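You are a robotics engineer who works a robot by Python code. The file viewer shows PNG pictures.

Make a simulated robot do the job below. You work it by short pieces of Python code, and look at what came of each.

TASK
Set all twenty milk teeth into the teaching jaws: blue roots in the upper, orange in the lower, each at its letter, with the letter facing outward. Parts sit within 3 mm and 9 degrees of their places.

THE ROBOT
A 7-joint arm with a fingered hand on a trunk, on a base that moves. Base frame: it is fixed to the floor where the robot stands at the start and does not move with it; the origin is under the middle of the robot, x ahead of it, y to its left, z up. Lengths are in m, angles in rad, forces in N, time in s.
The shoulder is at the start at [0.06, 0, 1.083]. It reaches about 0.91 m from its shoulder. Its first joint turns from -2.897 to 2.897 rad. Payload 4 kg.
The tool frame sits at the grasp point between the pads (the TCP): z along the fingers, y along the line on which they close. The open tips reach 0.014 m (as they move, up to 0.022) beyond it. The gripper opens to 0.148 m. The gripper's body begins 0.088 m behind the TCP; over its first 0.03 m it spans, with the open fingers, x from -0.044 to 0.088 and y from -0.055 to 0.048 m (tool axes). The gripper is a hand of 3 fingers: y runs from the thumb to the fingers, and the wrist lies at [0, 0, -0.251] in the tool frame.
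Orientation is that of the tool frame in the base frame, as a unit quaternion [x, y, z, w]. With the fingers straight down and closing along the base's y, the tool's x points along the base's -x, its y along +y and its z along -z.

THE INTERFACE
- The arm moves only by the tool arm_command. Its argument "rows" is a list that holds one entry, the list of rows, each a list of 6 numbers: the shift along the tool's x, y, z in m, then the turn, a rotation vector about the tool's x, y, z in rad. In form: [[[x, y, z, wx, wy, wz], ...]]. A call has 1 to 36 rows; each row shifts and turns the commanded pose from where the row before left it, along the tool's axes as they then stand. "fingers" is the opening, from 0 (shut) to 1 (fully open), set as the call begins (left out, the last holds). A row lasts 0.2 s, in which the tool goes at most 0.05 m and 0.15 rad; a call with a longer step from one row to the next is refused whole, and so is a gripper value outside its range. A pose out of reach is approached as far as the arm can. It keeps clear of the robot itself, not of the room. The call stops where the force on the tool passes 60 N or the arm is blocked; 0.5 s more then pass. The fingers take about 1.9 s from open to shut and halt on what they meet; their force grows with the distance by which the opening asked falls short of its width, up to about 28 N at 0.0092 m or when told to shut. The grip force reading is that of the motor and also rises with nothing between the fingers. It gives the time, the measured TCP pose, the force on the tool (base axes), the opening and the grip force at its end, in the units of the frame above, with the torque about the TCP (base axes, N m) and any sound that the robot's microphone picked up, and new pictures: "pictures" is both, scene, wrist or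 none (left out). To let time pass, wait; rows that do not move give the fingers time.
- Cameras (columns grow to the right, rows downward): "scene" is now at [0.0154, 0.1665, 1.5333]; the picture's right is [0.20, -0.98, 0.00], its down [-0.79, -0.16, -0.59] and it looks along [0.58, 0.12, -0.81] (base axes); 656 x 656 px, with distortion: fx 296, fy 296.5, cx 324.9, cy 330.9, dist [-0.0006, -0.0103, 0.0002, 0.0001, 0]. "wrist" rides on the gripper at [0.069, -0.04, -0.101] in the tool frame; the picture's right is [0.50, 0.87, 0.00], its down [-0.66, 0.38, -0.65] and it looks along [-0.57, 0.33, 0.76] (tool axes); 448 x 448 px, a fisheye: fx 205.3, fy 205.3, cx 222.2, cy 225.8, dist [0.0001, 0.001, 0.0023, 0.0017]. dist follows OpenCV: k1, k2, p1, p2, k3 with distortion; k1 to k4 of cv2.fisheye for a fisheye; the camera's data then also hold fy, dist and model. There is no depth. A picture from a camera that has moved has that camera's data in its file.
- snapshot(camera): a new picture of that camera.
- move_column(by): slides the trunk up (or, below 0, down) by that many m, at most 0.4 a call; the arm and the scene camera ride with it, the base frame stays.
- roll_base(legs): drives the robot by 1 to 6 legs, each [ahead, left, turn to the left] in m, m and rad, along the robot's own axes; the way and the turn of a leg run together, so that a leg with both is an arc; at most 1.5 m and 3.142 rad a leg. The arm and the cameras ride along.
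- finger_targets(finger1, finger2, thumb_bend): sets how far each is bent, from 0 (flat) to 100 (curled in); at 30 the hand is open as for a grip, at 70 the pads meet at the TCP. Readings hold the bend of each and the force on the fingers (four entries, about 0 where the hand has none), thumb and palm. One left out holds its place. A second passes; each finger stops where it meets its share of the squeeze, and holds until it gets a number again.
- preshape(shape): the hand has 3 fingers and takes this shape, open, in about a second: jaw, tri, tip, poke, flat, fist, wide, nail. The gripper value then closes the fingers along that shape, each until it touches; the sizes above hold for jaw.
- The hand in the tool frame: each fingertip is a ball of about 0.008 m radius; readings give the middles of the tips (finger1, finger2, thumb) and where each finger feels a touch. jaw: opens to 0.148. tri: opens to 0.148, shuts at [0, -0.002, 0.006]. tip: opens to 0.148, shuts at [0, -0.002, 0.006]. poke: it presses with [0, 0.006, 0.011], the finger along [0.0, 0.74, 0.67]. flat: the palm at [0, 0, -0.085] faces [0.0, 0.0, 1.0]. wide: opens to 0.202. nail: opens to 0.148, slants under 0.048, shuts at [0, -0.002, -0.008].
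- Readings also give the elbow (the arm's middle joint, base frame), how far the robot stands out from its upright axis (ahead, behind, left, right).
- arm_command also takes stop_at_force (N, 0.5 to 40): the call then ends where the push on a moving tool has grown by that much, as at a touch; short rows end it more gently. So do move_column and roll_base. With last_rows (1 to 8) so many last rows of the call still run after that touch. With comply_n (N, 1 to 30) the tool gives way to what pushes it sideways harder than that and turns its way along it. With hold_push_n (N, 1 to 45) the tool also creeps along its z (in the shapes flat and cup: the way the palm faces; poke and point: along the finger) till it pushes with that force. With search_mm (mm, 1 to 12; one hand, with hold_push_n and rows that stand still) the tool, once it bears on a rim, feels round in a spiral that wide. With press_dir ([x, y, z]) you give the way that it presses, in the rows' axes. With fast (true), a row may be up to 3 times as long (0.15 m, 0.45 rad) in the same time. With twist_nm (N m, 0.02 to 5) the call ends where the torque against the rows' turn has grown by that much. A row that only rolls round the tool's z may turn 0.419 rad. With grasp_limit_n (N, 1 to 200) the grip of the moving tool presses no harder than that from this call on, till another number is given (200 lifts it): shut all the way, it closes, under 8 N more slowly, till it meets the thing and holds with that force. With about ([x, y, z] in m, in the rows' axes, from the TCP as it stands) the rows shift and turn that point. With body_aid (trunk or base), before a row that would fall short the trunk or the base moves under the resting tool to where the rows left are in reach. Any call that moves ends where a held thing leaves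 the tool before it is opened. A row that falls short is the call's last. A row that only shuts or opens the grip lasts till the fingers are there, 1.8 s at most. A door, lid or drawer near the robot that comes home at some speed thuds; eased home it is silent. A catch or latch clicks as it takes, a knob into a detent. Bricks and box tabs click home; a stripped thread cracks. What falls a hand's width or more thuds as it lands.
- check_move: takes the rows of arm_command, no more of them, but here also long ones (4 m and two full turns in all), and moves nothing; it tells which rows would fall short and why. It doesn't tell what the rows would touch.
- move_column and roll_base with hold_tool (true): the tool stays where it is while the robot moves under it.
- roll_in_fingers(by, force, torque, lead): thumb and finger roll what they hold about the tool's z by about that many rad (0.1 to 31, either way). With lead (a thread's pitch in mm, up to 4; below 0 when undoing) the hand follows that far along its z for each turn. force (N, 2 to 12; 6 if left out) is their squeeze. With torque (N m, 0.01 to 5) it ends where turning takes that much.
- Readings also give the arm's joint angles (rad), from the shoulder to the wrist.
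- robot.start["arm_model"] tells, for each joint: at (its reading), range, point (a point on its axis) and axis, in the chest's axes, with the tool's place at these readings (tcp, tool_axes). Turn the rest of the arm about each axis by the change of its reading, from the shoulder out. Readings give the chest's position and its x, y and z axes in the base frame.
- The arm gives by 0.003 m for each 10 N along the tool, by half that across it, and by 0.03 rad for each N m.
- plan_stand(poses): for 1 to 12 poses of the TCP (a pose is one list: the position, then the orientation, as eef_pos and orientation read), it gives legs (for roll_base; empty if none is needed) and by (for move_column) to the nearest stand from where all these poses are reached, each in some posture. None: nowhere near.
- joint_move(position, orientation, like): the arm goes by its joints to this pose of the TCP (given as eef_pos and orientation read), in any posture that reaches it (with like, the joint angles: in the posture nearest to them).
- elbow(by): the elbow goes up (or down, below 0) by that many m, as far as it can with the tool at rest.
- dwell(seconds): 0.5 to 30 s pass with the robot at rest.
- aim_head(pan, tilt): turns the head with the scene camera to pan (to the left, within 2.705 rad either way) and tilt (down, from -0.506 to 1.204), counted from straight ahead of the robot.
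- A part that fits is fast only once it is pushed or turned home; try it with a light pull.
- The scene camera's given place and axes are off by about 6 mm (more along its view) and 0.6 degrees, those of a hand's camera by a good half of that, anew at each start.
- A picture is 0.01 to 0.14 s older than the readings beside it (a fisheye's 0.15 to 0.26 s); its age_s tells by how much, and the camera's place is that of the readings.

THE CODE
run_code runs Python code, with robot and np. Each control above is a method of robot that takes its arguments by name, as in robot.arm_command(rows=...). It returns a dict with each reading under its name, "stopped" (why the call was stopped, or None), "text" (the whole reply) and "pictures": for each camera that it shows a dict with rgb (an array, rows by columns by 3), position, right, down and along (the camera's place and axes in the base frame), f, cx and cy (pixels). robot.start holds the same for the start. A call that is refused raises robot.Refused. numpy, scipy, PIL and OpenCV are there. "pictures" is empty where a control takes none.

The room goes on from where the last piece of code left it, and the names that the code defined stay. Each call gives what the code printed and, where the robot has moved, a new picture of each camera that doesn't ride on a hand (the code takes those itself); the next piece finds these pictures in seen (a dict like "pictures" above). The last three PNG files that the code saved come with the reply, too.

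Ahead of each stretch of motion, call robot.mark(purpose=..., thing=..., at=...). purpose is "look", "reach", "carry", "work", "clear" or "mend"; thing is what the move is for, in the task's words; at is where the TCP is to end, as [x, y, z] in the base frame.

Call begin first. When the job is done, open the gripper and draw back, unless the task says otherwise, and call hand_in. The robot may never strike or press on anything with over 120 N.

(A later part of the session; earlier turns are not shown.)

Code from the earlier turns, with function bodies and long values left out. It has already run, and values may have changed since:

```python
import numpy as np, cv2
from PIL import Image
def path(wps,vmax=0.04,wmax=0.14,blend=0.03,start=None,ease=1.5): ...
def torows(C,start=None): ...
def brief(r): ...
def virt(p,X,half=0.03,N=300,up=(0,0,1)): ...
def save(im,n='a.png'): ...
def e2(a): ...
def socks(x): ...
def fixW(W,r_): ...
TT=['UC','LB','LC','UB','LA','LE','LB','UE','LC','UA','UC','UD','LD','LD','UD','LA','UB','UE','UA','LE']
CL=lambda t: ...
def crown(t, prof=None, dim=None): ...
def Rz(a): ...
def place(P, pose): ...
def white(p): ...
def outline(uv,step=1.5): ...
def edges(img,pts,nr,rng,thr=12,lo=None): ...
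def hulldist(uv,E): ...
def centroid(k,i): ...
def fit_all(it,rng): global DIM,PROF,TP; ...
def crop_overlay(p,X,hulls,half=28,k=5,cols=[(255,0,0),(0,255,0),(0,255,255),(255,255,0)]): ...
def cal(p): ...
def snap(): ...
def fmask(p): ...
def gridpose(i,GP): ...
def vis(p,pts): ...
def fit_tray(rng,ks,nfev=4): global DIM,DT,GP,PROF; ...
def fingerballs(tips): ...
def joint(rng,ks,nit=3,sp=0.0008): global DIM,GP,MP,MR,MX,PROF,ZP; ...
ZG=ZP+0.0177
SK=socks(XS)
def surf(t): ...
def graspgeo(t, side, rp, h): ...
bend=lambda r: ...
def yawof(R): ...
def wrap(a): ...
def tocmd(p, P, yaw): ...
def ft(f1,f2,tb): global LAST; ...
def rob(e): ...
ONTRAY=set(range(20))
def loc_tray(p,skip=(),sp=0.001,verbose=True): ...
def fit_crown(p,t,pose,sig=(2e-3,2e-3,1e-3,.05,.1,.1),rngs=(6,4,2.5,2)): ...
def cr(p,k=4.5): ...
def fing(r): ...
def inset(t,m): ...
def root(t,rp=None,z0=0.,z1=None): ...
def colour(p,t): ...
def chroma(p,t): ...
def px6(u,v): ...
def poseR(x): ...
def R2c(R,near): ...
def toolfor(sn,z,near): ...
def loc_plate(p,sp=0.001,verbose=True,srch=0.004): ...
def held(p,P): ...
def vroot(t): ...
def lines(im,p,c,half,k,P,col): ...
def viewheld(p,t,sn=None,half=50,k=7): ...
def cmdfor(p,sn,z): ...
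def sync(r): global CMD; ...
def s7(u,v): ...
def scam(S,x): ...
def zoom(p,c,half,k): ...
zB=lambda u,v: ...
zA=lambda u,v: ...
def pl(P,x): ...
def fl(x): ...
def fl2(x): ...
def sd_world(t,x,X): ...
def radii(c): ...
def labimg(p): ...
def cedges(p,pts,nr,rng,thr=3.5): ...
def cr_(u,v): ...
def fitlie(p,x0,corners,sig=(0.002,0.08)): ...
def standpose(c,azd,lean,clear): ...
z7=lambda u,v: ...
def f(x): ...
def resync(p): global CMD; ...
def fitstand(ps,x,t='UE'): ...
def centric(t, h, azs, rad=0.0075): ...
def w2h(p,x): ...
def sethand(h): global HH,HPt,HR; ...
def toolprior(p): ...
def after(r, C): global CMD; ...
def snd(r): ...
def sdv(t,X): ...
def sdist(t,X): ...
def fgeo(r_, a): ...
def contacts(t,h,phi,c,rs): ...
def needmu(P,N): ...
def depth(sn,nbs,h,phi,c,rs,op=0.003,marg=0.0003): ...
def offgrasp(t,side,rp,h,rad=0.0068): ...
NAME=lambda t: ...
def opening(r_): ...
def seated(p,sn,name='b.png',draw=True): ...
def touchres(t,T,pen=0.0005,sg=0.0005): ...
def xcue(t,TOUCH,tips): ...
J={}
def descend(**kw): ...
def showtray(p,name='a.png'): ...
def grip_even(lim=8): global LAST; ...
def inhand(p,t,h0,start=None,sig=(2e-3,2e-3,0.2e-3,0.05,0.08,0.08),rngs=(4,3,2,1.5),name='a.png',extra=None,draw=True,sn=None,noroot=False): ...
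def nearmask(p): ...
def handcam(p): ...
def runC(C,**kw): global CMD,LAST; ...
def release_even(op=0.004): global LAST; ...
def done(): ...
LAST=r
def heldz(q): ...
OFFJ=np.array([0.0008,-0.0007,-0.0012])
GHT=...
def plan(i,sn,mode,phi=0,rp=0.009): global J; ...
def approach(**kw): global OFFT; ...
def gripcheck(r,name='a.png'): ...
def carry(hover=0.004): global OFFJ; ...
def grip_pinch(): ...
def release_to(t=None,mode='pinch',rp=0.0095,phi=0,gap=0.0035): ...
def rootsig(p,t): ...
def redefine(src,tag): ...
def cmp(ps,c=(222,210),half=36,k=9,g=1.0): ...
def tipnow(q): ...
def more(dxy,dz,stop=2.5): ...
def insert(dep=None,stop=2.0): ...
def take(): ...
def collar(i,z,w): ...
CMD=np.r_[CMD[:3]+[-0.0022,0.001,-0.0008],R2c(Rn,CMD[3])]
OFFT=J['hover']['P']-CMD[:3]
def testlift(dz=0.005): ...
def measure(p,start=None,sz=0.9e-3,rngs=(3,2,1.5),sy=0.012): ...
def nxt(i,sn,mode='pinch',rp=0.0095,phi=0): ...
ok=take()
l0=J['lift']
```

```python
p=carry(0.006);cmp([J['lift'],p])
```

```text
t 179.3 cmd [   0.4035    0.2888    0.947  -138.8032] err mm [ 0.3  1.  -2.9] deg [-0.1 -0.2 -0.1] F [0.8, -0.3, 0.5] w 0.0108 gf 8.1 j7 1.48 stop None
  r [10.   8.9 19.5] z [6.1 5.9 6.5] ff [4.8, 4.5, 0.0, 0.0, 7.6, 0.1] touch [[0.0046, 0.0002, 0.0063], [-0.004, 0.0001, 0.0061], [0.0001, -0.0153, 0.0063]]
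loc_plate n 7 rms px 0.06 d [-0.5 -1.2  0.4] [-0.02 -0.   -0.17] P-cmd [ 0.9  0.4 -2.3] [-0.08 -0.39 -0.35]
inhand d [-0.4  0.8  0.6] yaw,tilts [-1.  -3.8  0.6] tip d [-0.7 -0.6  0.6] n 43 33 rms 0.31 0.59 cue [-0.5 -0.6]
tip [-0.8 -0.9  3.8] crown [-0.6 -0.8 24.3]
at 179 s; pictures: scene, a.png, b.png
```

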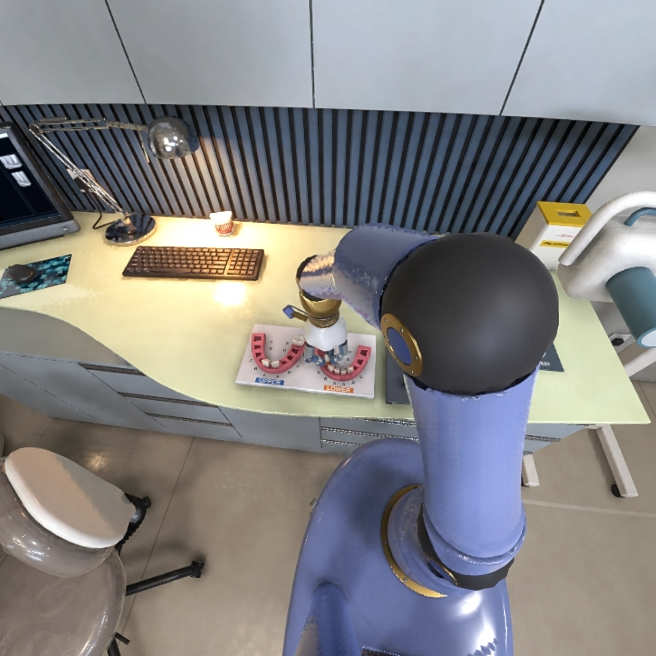

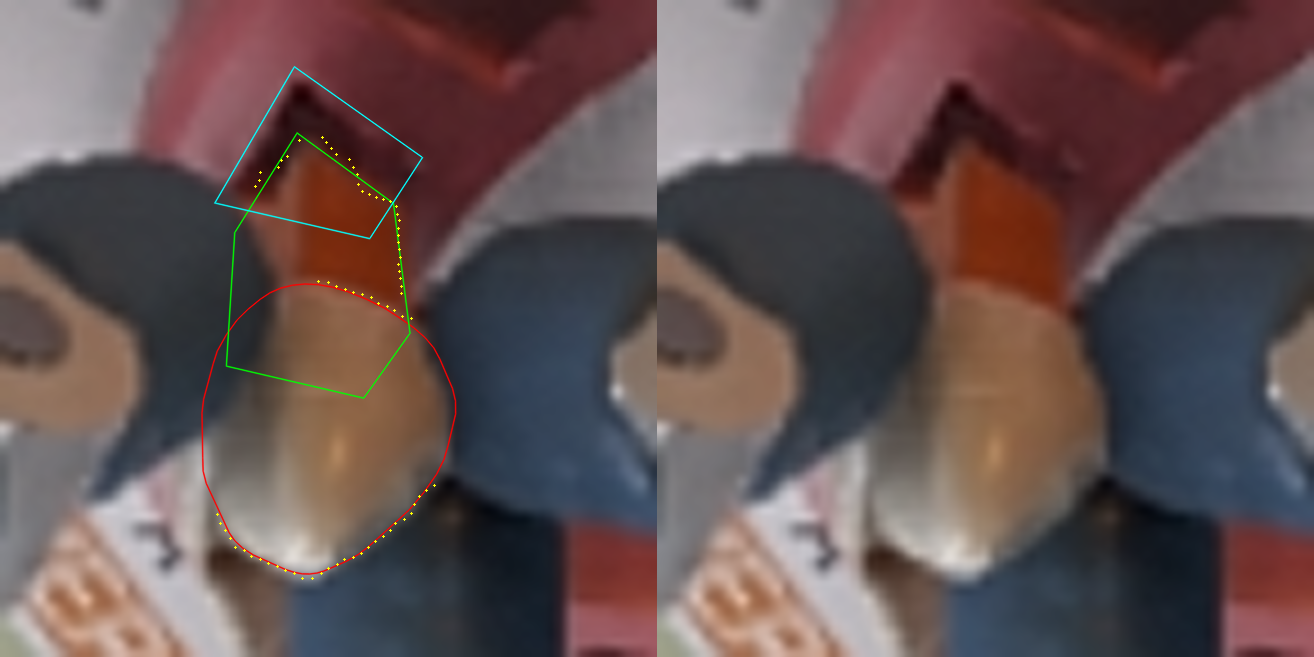

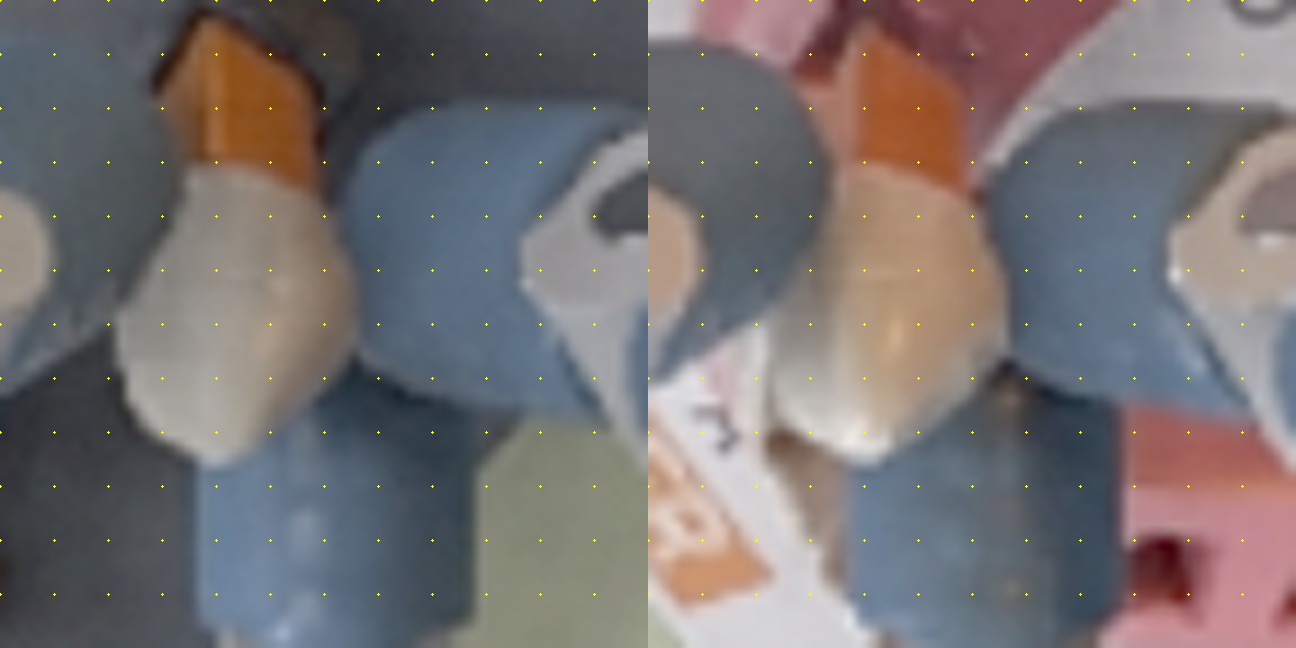

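```python
r=insert(dep=0.0105,stop=2.3)
GHT.update({'UC':0.0064,'LC':0.0058})
if not r['stopped'] and J['tip'][2]<-0.006: nxt(8,'LCr')
```

```text
t 181.0 cmd [   0.4032    0.2889    0.9421 -137.4142] err mm [ 1.6  2.8 -2.5] deg [-0.2 -0.5 -0.2] F [0.0, -0.5, 1.7] w 0.0108 gf 8.8 j7 1.468 stop stopped in row 6: the force on the tool changed by as much as was asked; the commanded pose now lies on the row's line, as far along as the tool got
  r [10.   8.9 19.5] z [6.1 5.9 6.5] ff [5.0, 4.6, 0.0, 0.0, 8.0, 0.1] touch [[0.0049, -0.0003, 0.0058], [-0.0037, 0.0002, 0.0054], [0.0002, -0.0142, 0.0067]]
loc_plate n 8 rms px 0.1 d [-1.1 -0.6 -0.3] [-0.03  0.01 -0.05] P-cmd [ 1.5  1.2 -2.6] [-0.24 -0.49 -0.35]
tip now [-0.2 -0.1 -1.5]
held vs estimate mm [-0.   0.1  0.3] [ 0.1  0.2 -0.5]
at 181 s; pictures: scene, a.png
```

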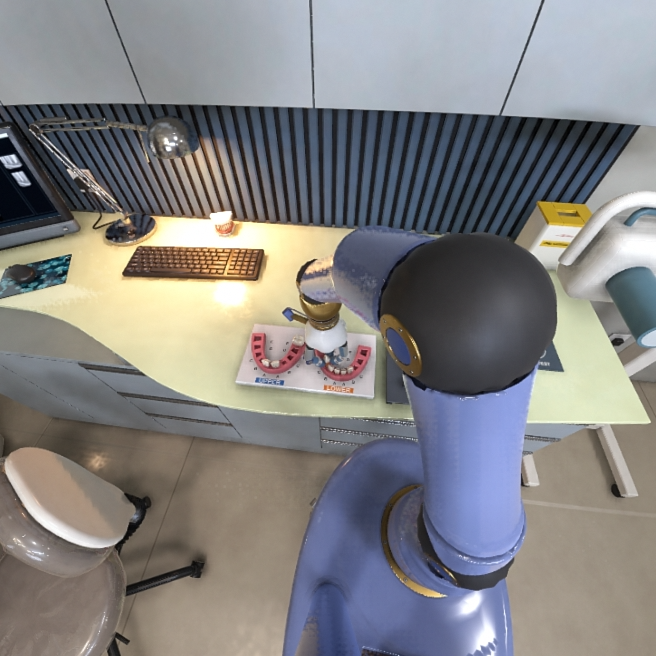

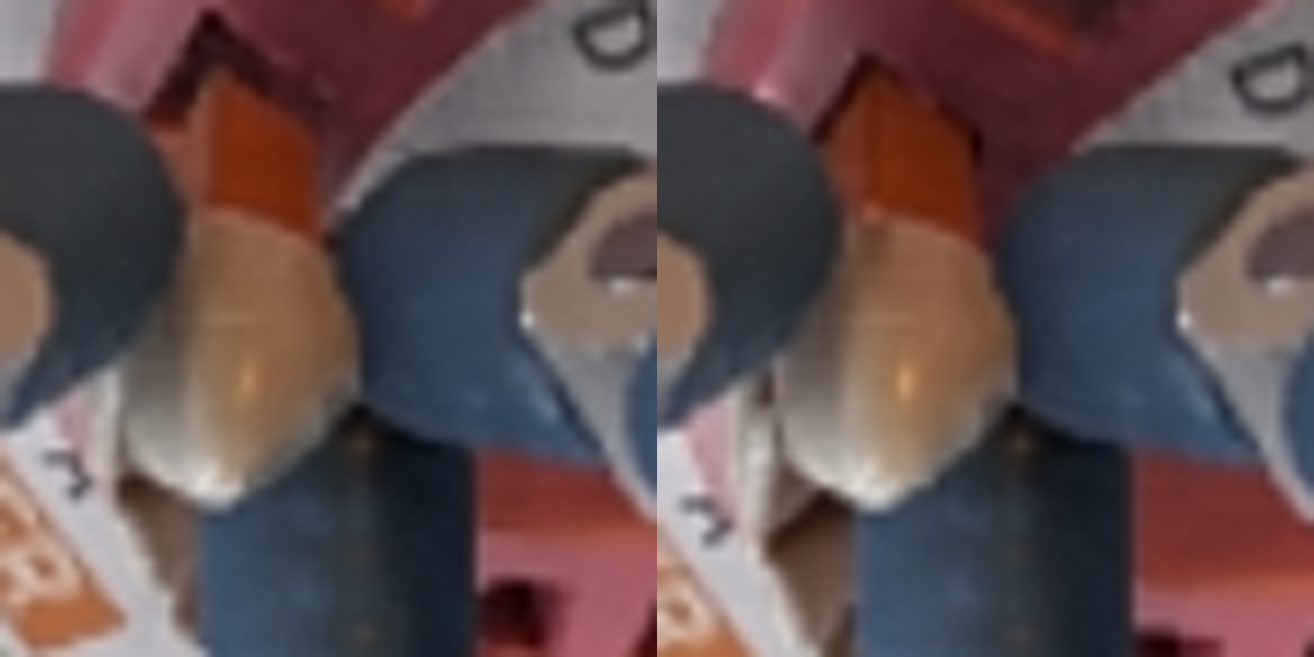

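```python
r=more((-0.0004,-0.0007),0.008);heldz(J['in'])
```

```text
t 182.2 cmd [   0.4028    0.2882    0.9416 -137.4142] err mm [ 3.6  1.7 -2.8] deg [-0.2 -0.5 -0.2] F [0.4, 1.0, -0.5] w 0.0108 gf 8.9 j7 1.468 stop stopped in row 4: the force on the tool changed by as much as was asked; the commanded pose now lies on the row's line, as far along as the tool got
  r [10.   8.6 19.5] z [6.1 6.7 6.5] ff [4.9, 4.4, 0.0, 0.1, 8.4, 0.0] touch [[0.0056, 0.0002, 0.006], [-0.0044, 0.0008, 0.0058], [0.0008, -0.0146, 0.0071]]
loc_plate n 8 rms px 0.09 d [-1.  -0.4 -0.2] [-0.02  0.01 -0.05] P-cmd [ 1.5  1.  -2.8] [-0.24 -0.46 -0.35]
tip now [-0.6 -1.  -2.2]
held vs estimate mm [-0.1  0.1  1.5] [ 0.   0.3 -0.6]
at 182 s; pictures: scene, a.png
```

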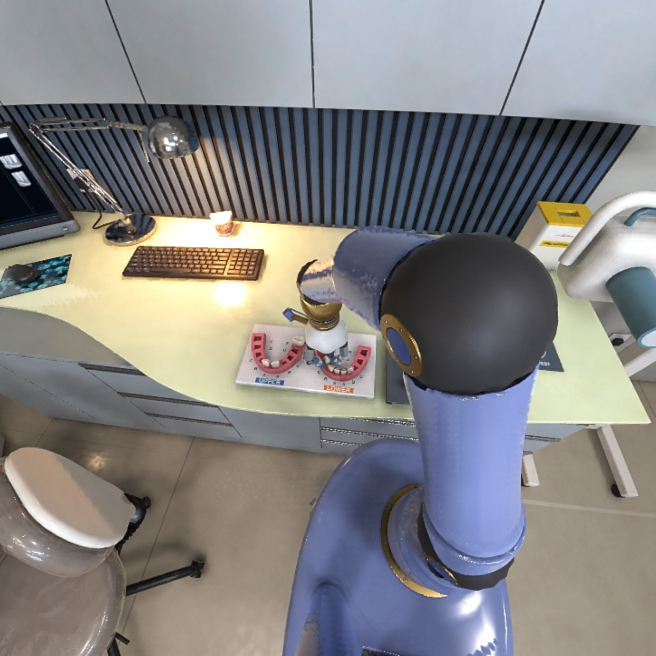

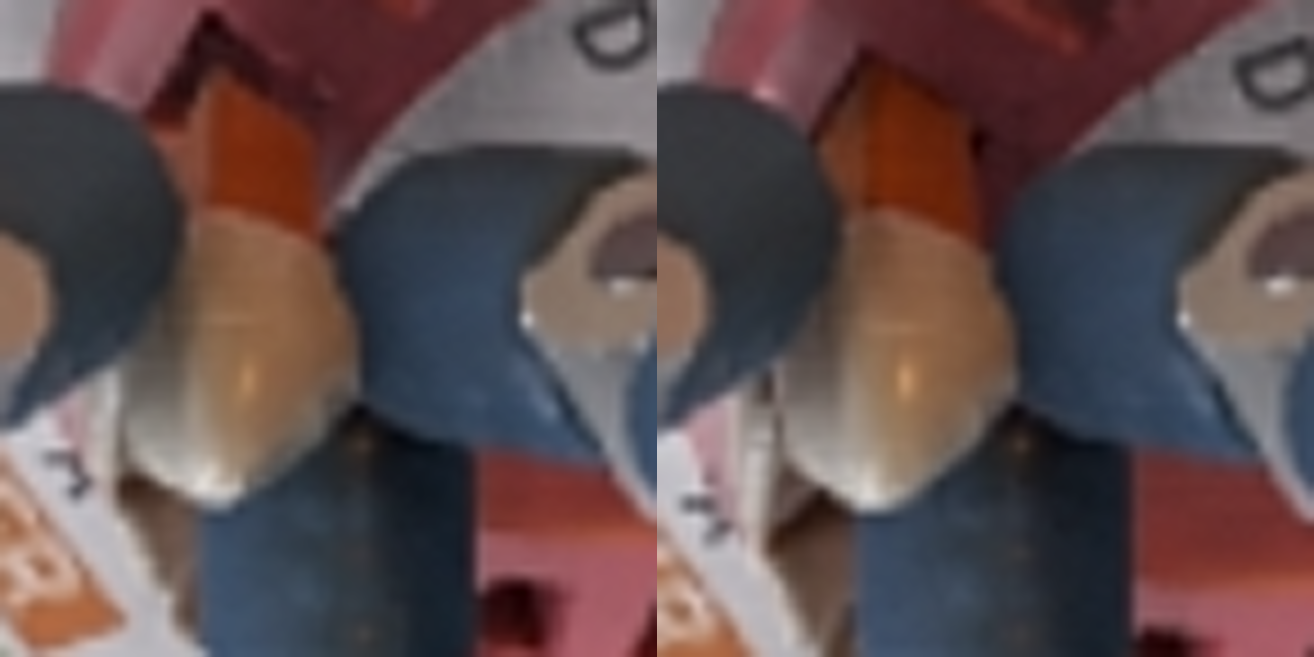

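```python
r=more((0.0003,0.0003),0.008,stop=3);heldz(J['in'])
```

```text
t 183.9 cmd [   0.4031    0.2885    0.9334 -137.4142] err mm [ 3.2  1.4 -2.5] deg [-0.2 -0.5 -0.3] F [-1.5, 1.7, 0.8] w 0.0108 gf 8.9 j7 1.461 stop None
  r [10.   8.6 19.5] z [6.1 6.7 6.5] ff [4.7, 4.0, 0.1, 0.0, 9.2, 0.0] touch [[0.0056, -0.0002, 0.0057], [-0.0034, -0.0003, 0.0064], [0.0, -0.0154, 0.0071]]
loc_plate n 7 rms px 0.1 d [-1.3 -0.1  1.1] [-0.01  0.01 -0.04] P-cmd [ 1.3  0.4 -0.4] [-0.19 -0.47 -0.36]
tip now [-0.5 -1.3 -8. ]
held vs estimate mm [-0.   0.1  1.9] [ 0.2  0.5 -0.3]
at 184 s; pictures: scene, a.png
```

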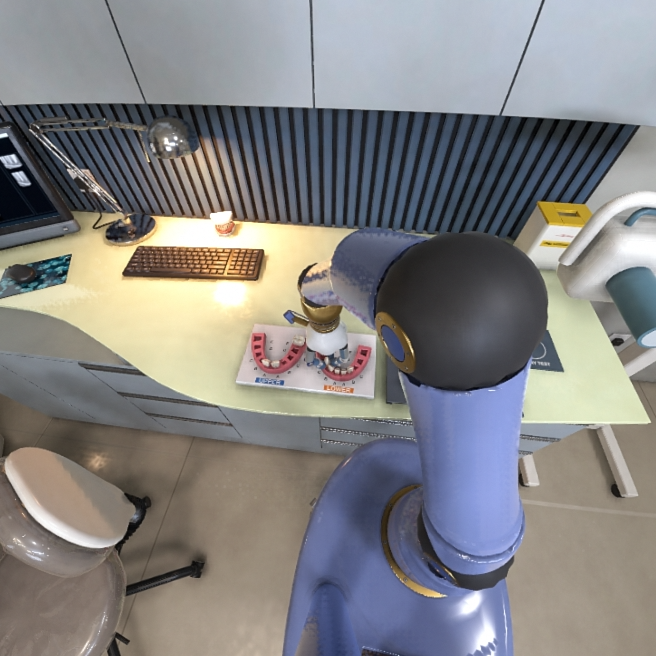

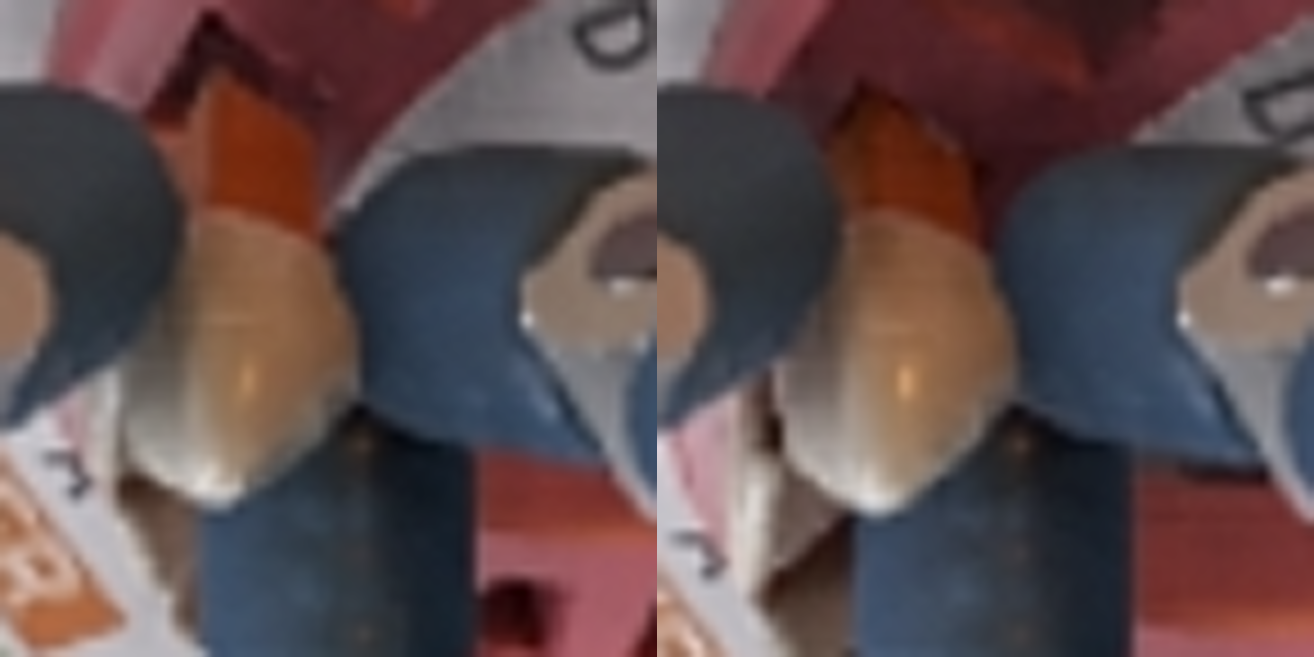

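```python
nxt(8,'LCr')
```

```text
next [27.7 13.  13. ] min [27.3 12.5 12.5]
t 185.0 r [13.7 13.9 27.7] z [5.3 6.1 5.6] ff [0.0, 0.1, 0.0, 0.1, 0.0, 0.1] gf 0.0 F [0.0, 0.7, -1.0] None
seat LCl d mm [ 0.2 -0.1  0.4] deg [-0.2  0.  -0.3] n 70
LCr from 8 pinch c [-8.7  0. ] rs [24.2  9.5  9.5] psi -85.8 neighbours ['LBr'] depth 10.0
t 187.3 cmd [  0.5293   0.1154   0.9642 -85.8236] err mm [ 1.3 -1.2 -0.7] deg [-0.2 -0.3 -0.3] F [-0.3, 0.1, 1.1] w 0.0213 gf 0.0 j7 -0.054 stop None
loc_tray n 5 rms px 0.3 d [0.  1.  0.7] [0.05 0.02 0.04] P-cmd [ 1.2  0.1 -0. ] -0.24
at 187 s; pictures: scene, c.png, b.png
```

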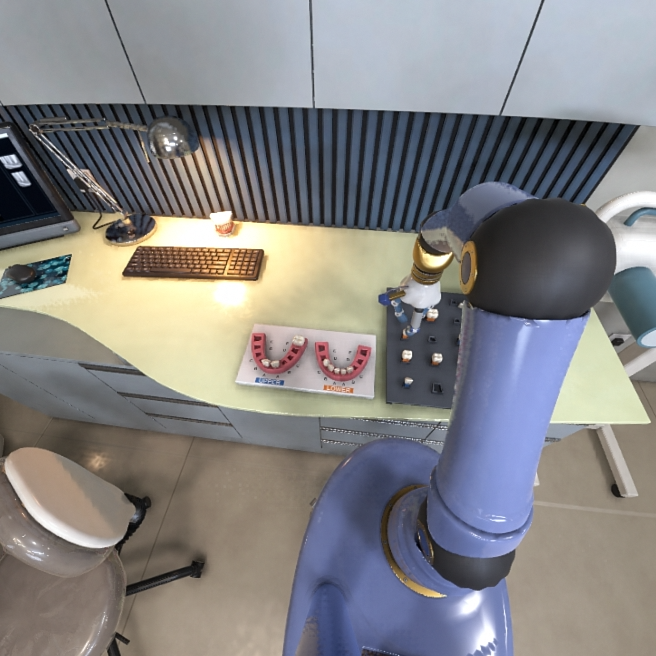

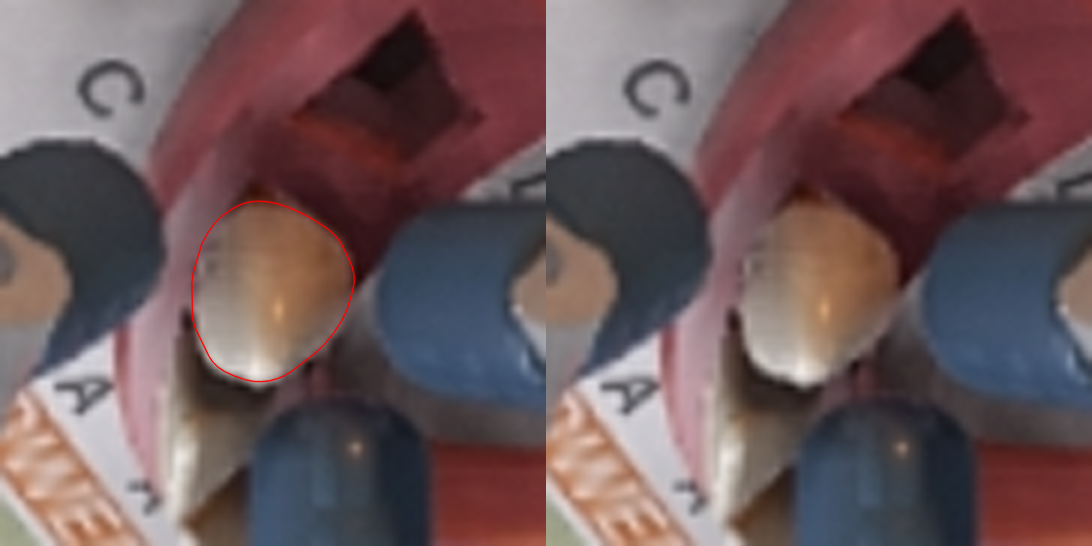

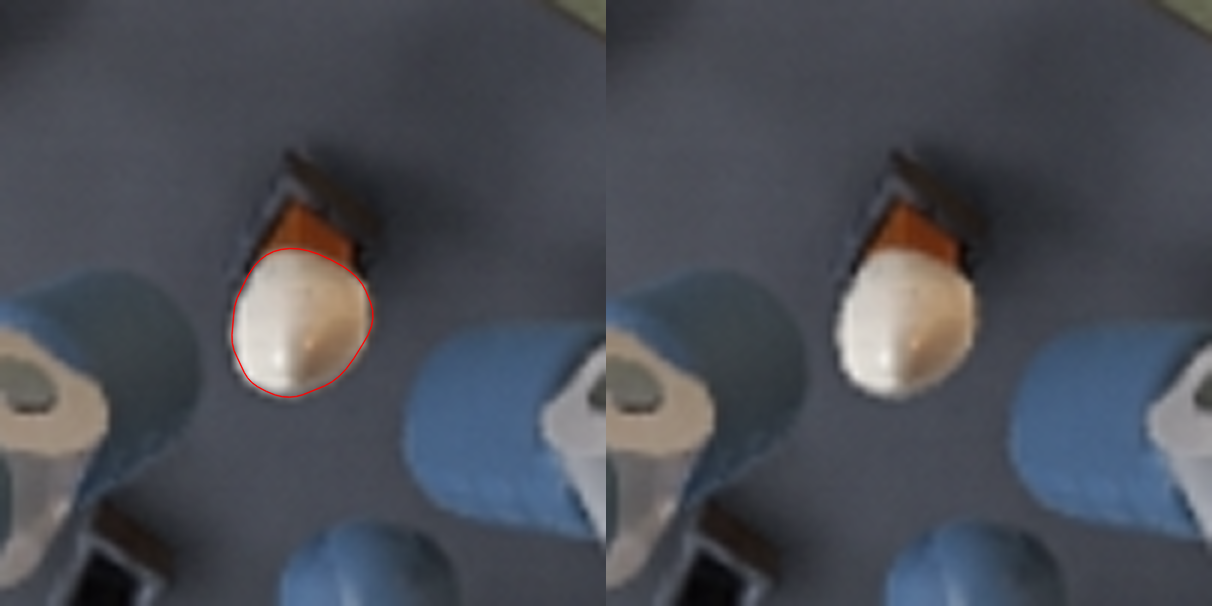

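```python
def carry(hover=0.006,slow=True):
    global OFFJ,CMD,LAST
    sn=J['sn'];near=np.degrees(SK[sn]['az'])+J['phi']-270;ONTRAY.discard(J['i'])
    tgt,_=toolfor(sn,ZG+0.0205+hover,near);tgt[:2]-=OFFJ[:2];tgt[2]-=OFFT[2]-0.0006
    robot.mark(purpose='carry',thing=NAME(J['t']),at=(tgt[:3]-[0,0,0.015]).tolist())
    pre=[CMD+[0,0,z,0,0,0] for z in (0.002,0.005,0.0095)] if slow else [CMD.copy()]
    u0=CMD.copy();u0[2]=0.987;up=tgt.copy();up[2]=0.985
    C=np.vstack([pre,path([u0,up,tgt],0.042,0.145,[0.022,0.016],start=pre[-1],ease=2.5)]);rows=torows(C)
    t=robot.check_move(rows=[rows])['text']
    if 'would fall short' in t: raise RuntimeError(t)
    r=robot.arm_command(rows=[rows]);CMD=C[-1].copy();LAST=r;brief(r);fing(r);J['touch'].append(r.get('touch'));J['r']=r
    if r['stopped']: return None
    p=snap();loc_plate(p,sp=0.0008);J['over']=p;OFFJ=p['P']-p['cmd'][:3];return measure(p)
def shiftP(d=0.0006):
    J['P'][:2]+=d*e2(J['g'][3])
shiftP()
ok=take();print(J['touch'])
tz=np.array(J['touch'][0])[:,2]*1e3
if ok and tz[:2].mean()<6.3: p=carry()
```

```text
t 188.5 cmd [  0.5278   0.1154   0.9318 -85.5864] err mm [ 1.4  1.4 -1.6] deg [-0.4 -0.6 -0.5] F [-1.2, 0.1, 0.0] w 0.0213 gf 0.0 j7 -0.068 stop None
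  r [13.7 13.9 27.7] z [5.3 6.1 5.6] ff [0.0, 0.0, 0.0, 0.1, 0.0, 0.0] touch None
loc_tray n 4 rms px 0.33 d [-0.2 -0.5  0.2] [ 0.02 -0.1  -0.01] P-cmd [ 1.2  0.  -1.5] -0.49
tooth in hand frame [ -0.   -8.2 -11.5] (picture only [ -0.   -8.2 -10.8] ) planned [  0.   -8.7 -12.3]
t 189.7 r [ 8.3  8.8 21. ] z [6.  6.2 7.4] ff [4.7, 4.6, 0.0, 0.0, 6.9, 0.1] gf 7.7 F [0.1, -0.3, 1.0] None
  normal slopes deg [  2.  -3. -14.]
inhand d [-0.5 -0.2 -0.2] yaw,tilts [ 0.1  0.4 -0.5] tip d [-0.4 -0.  -0.2] n 47 0 rms 0.33 None cue [-0.9  0.1]
grip ok True
[[[0.004, 0.0004, 0.0062], [-0.0037, 0.0, 0.0059], [0.0, -0.0156, 0.006]]]
t 192.9 cmd [  0.4095   0.234    0.9459 -33.525 ] err mm [ 2.4  0.9 -2.8] deg [ 0.1 -0.6 -0.2] F [0.2, -0.4, 0.1] w 0.0114 gf 7.9 j7 -0.483 stop None
  r [ 8.3  8.4 21. ] z [5.7 5.9 7.4] ff [4.6, 4.6, 0.0, 0.0, 6.7, 0.0] touch [[0.0041, -0.0003, 0.0057], [-0.0036, -0.0002, 0.0062], [-0.0002, -0.0155, 0.0072]]
loc_plate n 12 rms px 0.05 d [0.3 0.5 0.9] [0.01 0.   0.  ] P-cmd [ 2.2  1.1 -1.8] [ 0.05 -0.39 -0.23]
inhand d [ 0.2 -0.2 -0.7] yaw,tilts [ 0.6  2.3 -1.5] tip d [ 0.7  0.6 -0.7] n 44 29 rms 0.38 0.42 cue [-0.3  0.5]
tip [2.7 0.6 4.3] crown [ 1.9  0.2 24.8]
at 193 s; pictures: scene, b.png, a.png
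```

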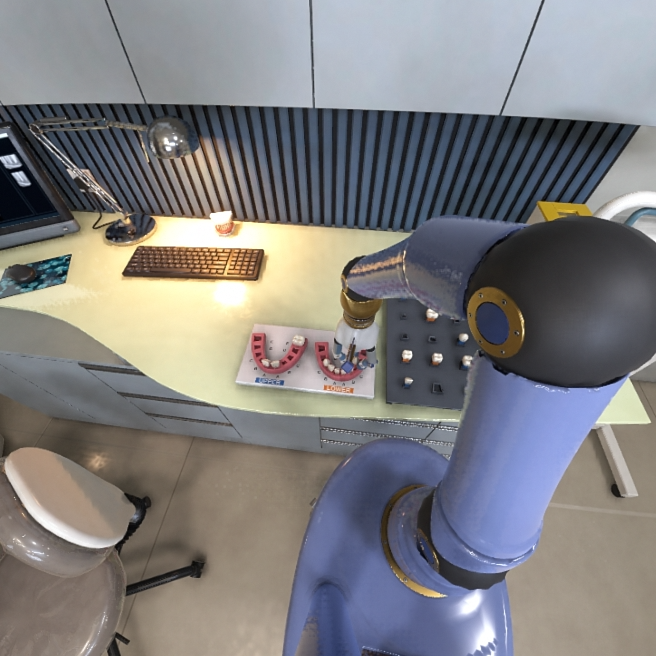

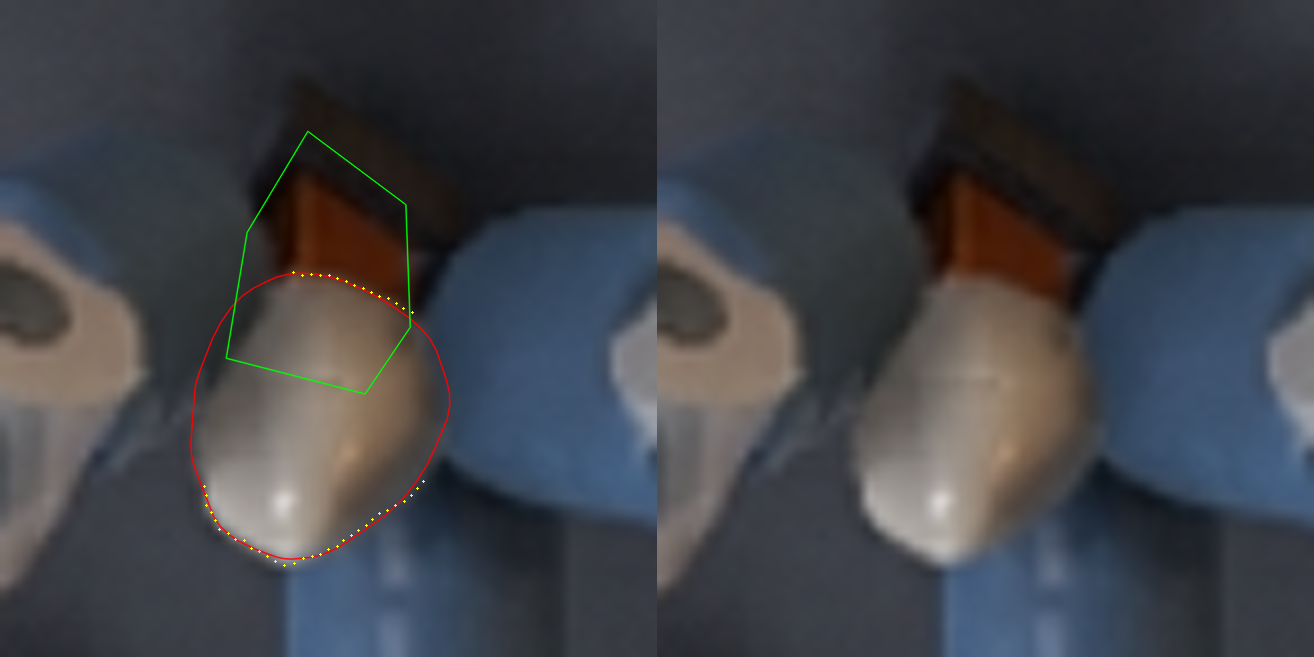

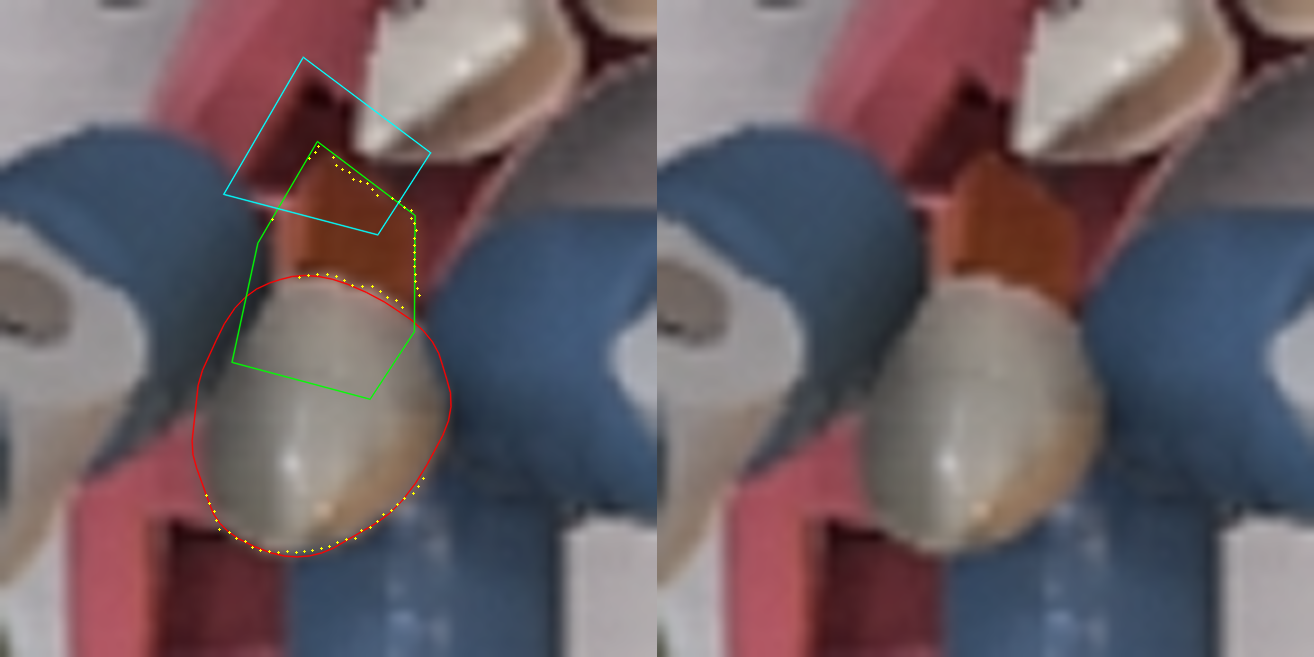

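```python
cmp([J['held'],J['over']])
r=insert(dep=0.0095,stop=2.5)
```

```text
t 195.2 cmd [  0.4079   0.2336   0.9317 -33.7663] err mm [ 2.8  1.2 -2.4] deg [ 0.  -0.5 -0.3] F [0.7, -0.1, 0.6] w 0.0114 gf 8.2 j7 -0.478 stop None
  r [ 8.3  8.9 21. ] z [5.7 6.1 7.4] ff [4.4, 4.8, 0.0, 0.0, 6.8, 0.1] touch [[0.0027, -0.0003, 0.0065], [-0.004, 0.0, 0.0059], [0.0003, -0.0155, 0.0072]]
loc_plate n 12 rms px 0.04 d [-0.3  0.4  0. ] [ 0.   -0.    0.01] P-cmd [ 1.6  1.4 -2.5] [-0.04 -0.49 -0.34]
tip now [ -0.7   0.  -10.2]
held vs estimate mm [-0.1  0.1 -1.3] [-0.   0.3  0.1]
at 195 s; pictures: scene, b.png, a.png
```

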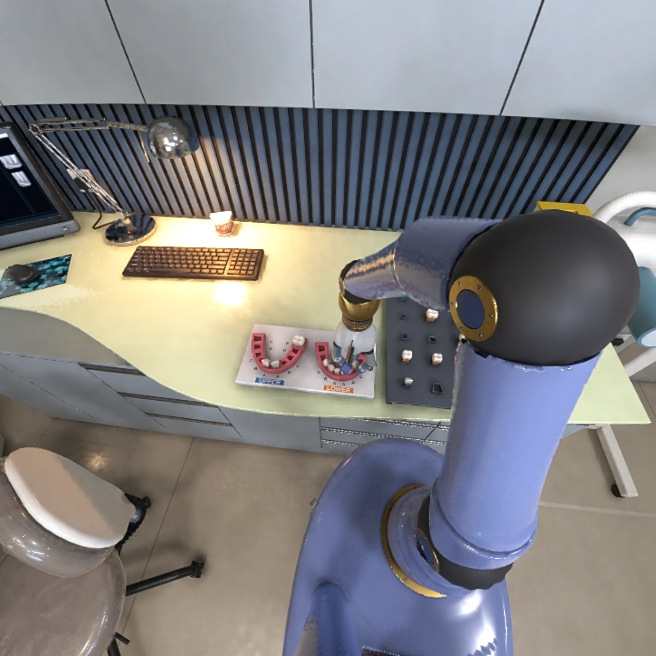

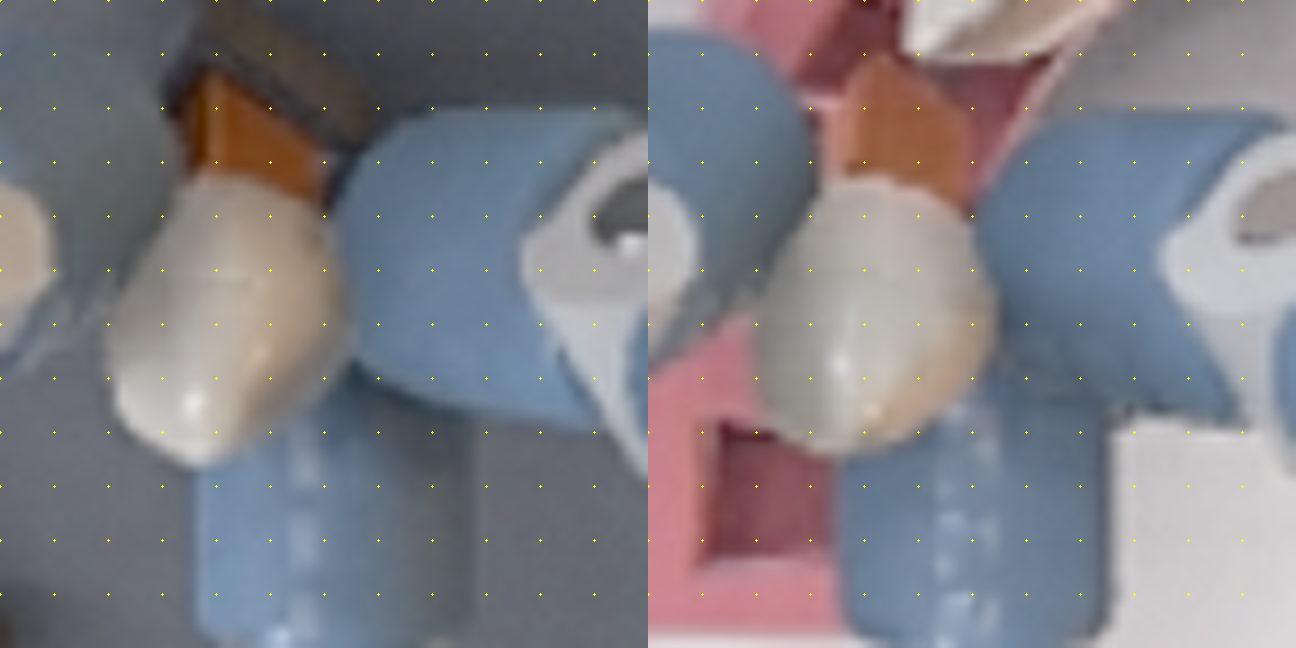

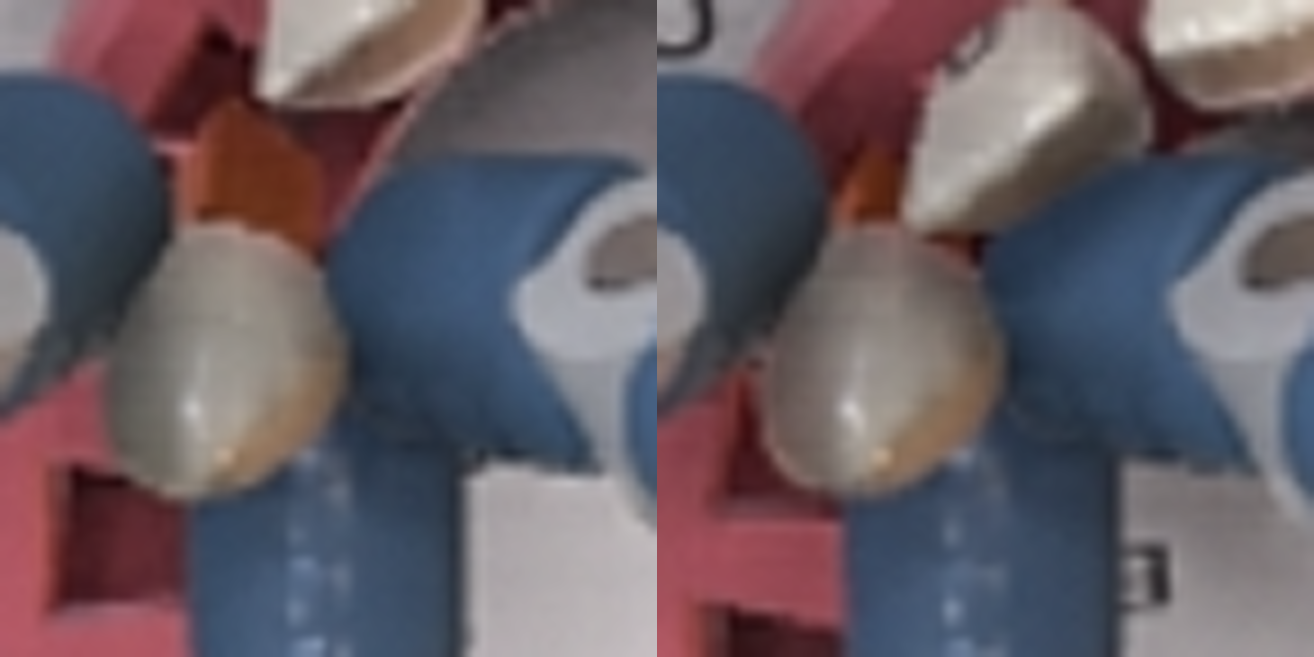

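```python
nxt(16,'UBl')
p=J['hover'];z=virt(p,J['g'][:3]+[0,0,0.008],half=0.018,N=500);save(z,'a.png')
```

```text
next [25.9 13.  13. ] min [27.2 12.5 12.5]
t 196.1 r [14.9 13.8 28.6] z [6.4 6.  5.9] ff [0.0, 0.1, 0.1, 0.1, 0.1, 0.1] gf 0.1 F [-0.5, -1.1, 0.1] None
seat LCr d mm [ 0.  -0.  -0.2] deg [-0.1  0.2  0.1] n 64
UBl from 16 pinch c [-8.1  0. ] rs [22.4  9.5  9.5] psi -85.8 neighbours ['UAl'] depth 5.0
t 198.4 cmd [  0.3924   0.1055   0.9648 -85.8236] err mm [ 0.3 -0.3 -2.2] deg [-0.3 -0.3 -0.5] F [-0.2, 0.1, -0.6] w 0.0222 gf 0.1 j7 0.093 stop None
loc_tray n 3 rms px 0.3 d [ 0.   0.7 -0.3] [0.05 0.02 0.06] P-cmd [ 1.   0.6 -1.8] -0.36
at 198 s; pictures: scene, c.png, b.png, a.png
```

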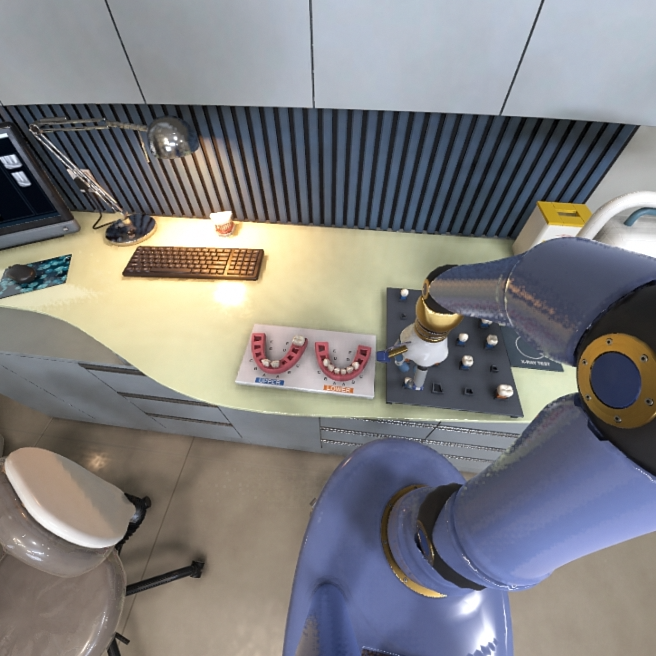

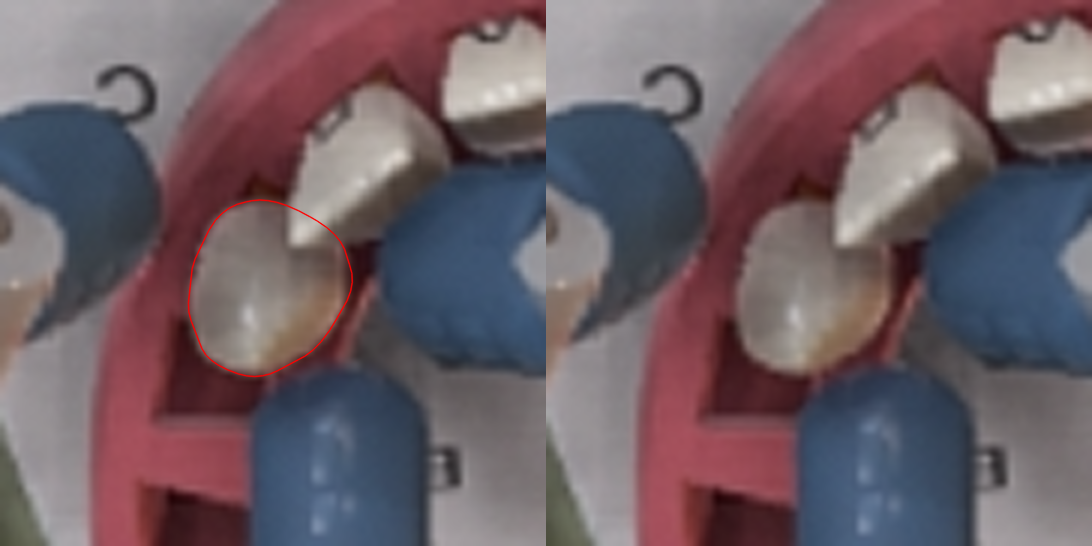

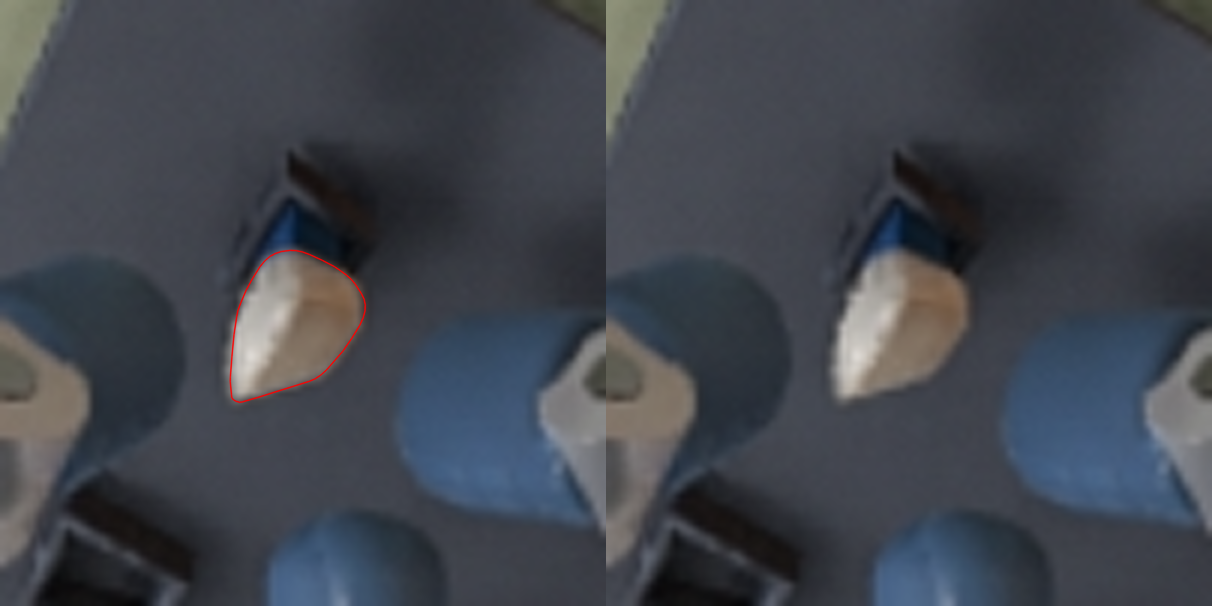

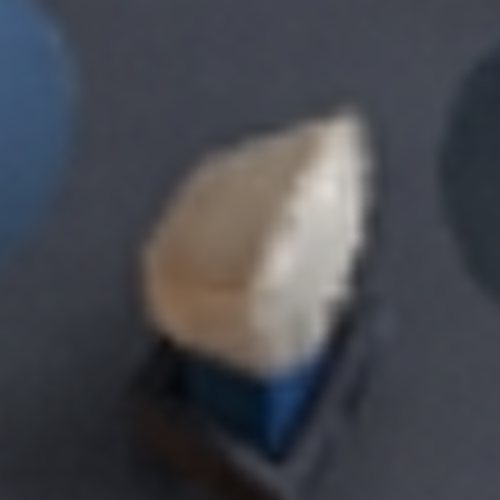

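```python
shiftP(0.0003)
ok=take();print(J['touch'])
if ok: testlift(0.007)
```

```text
t 199.5 cmd [  0.3923   0.1049   0.9324 -85.4596] err mm [ 0.4  0.9 -2.4] deg [-0.1 -0.5 -0.3] F [0.2, 0.9, 0.2] w 0.0222 gf 0.1 j7 0.038 stop None
  r [14.9 13.8 28.6] z [6.4 6.  5.9] ff [0.0, 0.0, 0.1, 0.0, 0.1, 0.1] touch None
loc_tray n 4 rms px 0.39 d [ 0.7 -0.5  1. ] [-0.02  0.    0.14] P-cmd [ 1.5 -0.  -1.3] -0.18
tooth in hand frame [ -0.3  -8.1 -11.2] (picture only [ -0.7  -8.3 -11.5] ) planned [  0.   -8.1 -11. ]
t 200.7 r [ 8.2  9.  19.3] z [5.5 6.1 7.5] ff [4.0, 3.8, 0.1, 0.1, 6.0, 0.0] gf 6.0 F [0.0, -0.5, 0.3] None
  normal slopes deg [  6.   6. -15.]
inhand d [-0.8  0.2 -0.4] yaw,tilts [-0.1 -0.5 -3.6] tip d [ 0.4 -0.  -0.3] n 43 0 rms 0.29 None cue [-1.9 -0.2]
grip ok True
[[[0.0043, 0.0006, 0.0061], [-0.0033, 0.0, 0.0067], [0.0018, -0.0132, 0.006]]]
t 202.0 cmd [  0.3923   0.1049   0.9394 -85.4596] err mm [ 0.6  1.9 -2.6] deg [-0.1 -0.5 -0.2] F [-0.8, -0.5, 0.2] w 0.0096 gf 8.9 j7 0.045 stop None
  r [ 9.1  7.6 19.3] z [6.5 6.2 7.5] ff [5.3, 4.6, 0.1, 0.0, 8.2, 0.0] touch [[0.0043, -0.0003, 0.0059], [-0.004, -0.0007, 0.0061], [0.0013, -0.0123, 0.0057]]
inhand d [-1.   0.1 -0.3] yaw,tilts [-0.4 -0.2 -4.4] tip d [ 0.6 -0.  -0.2] n 44 0 rms 0.31 None cue [-0.2 -0.8]
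mean touch z [6.  6.4 5.9]
at 202 s; pictures: scene, a.png, b.png
```

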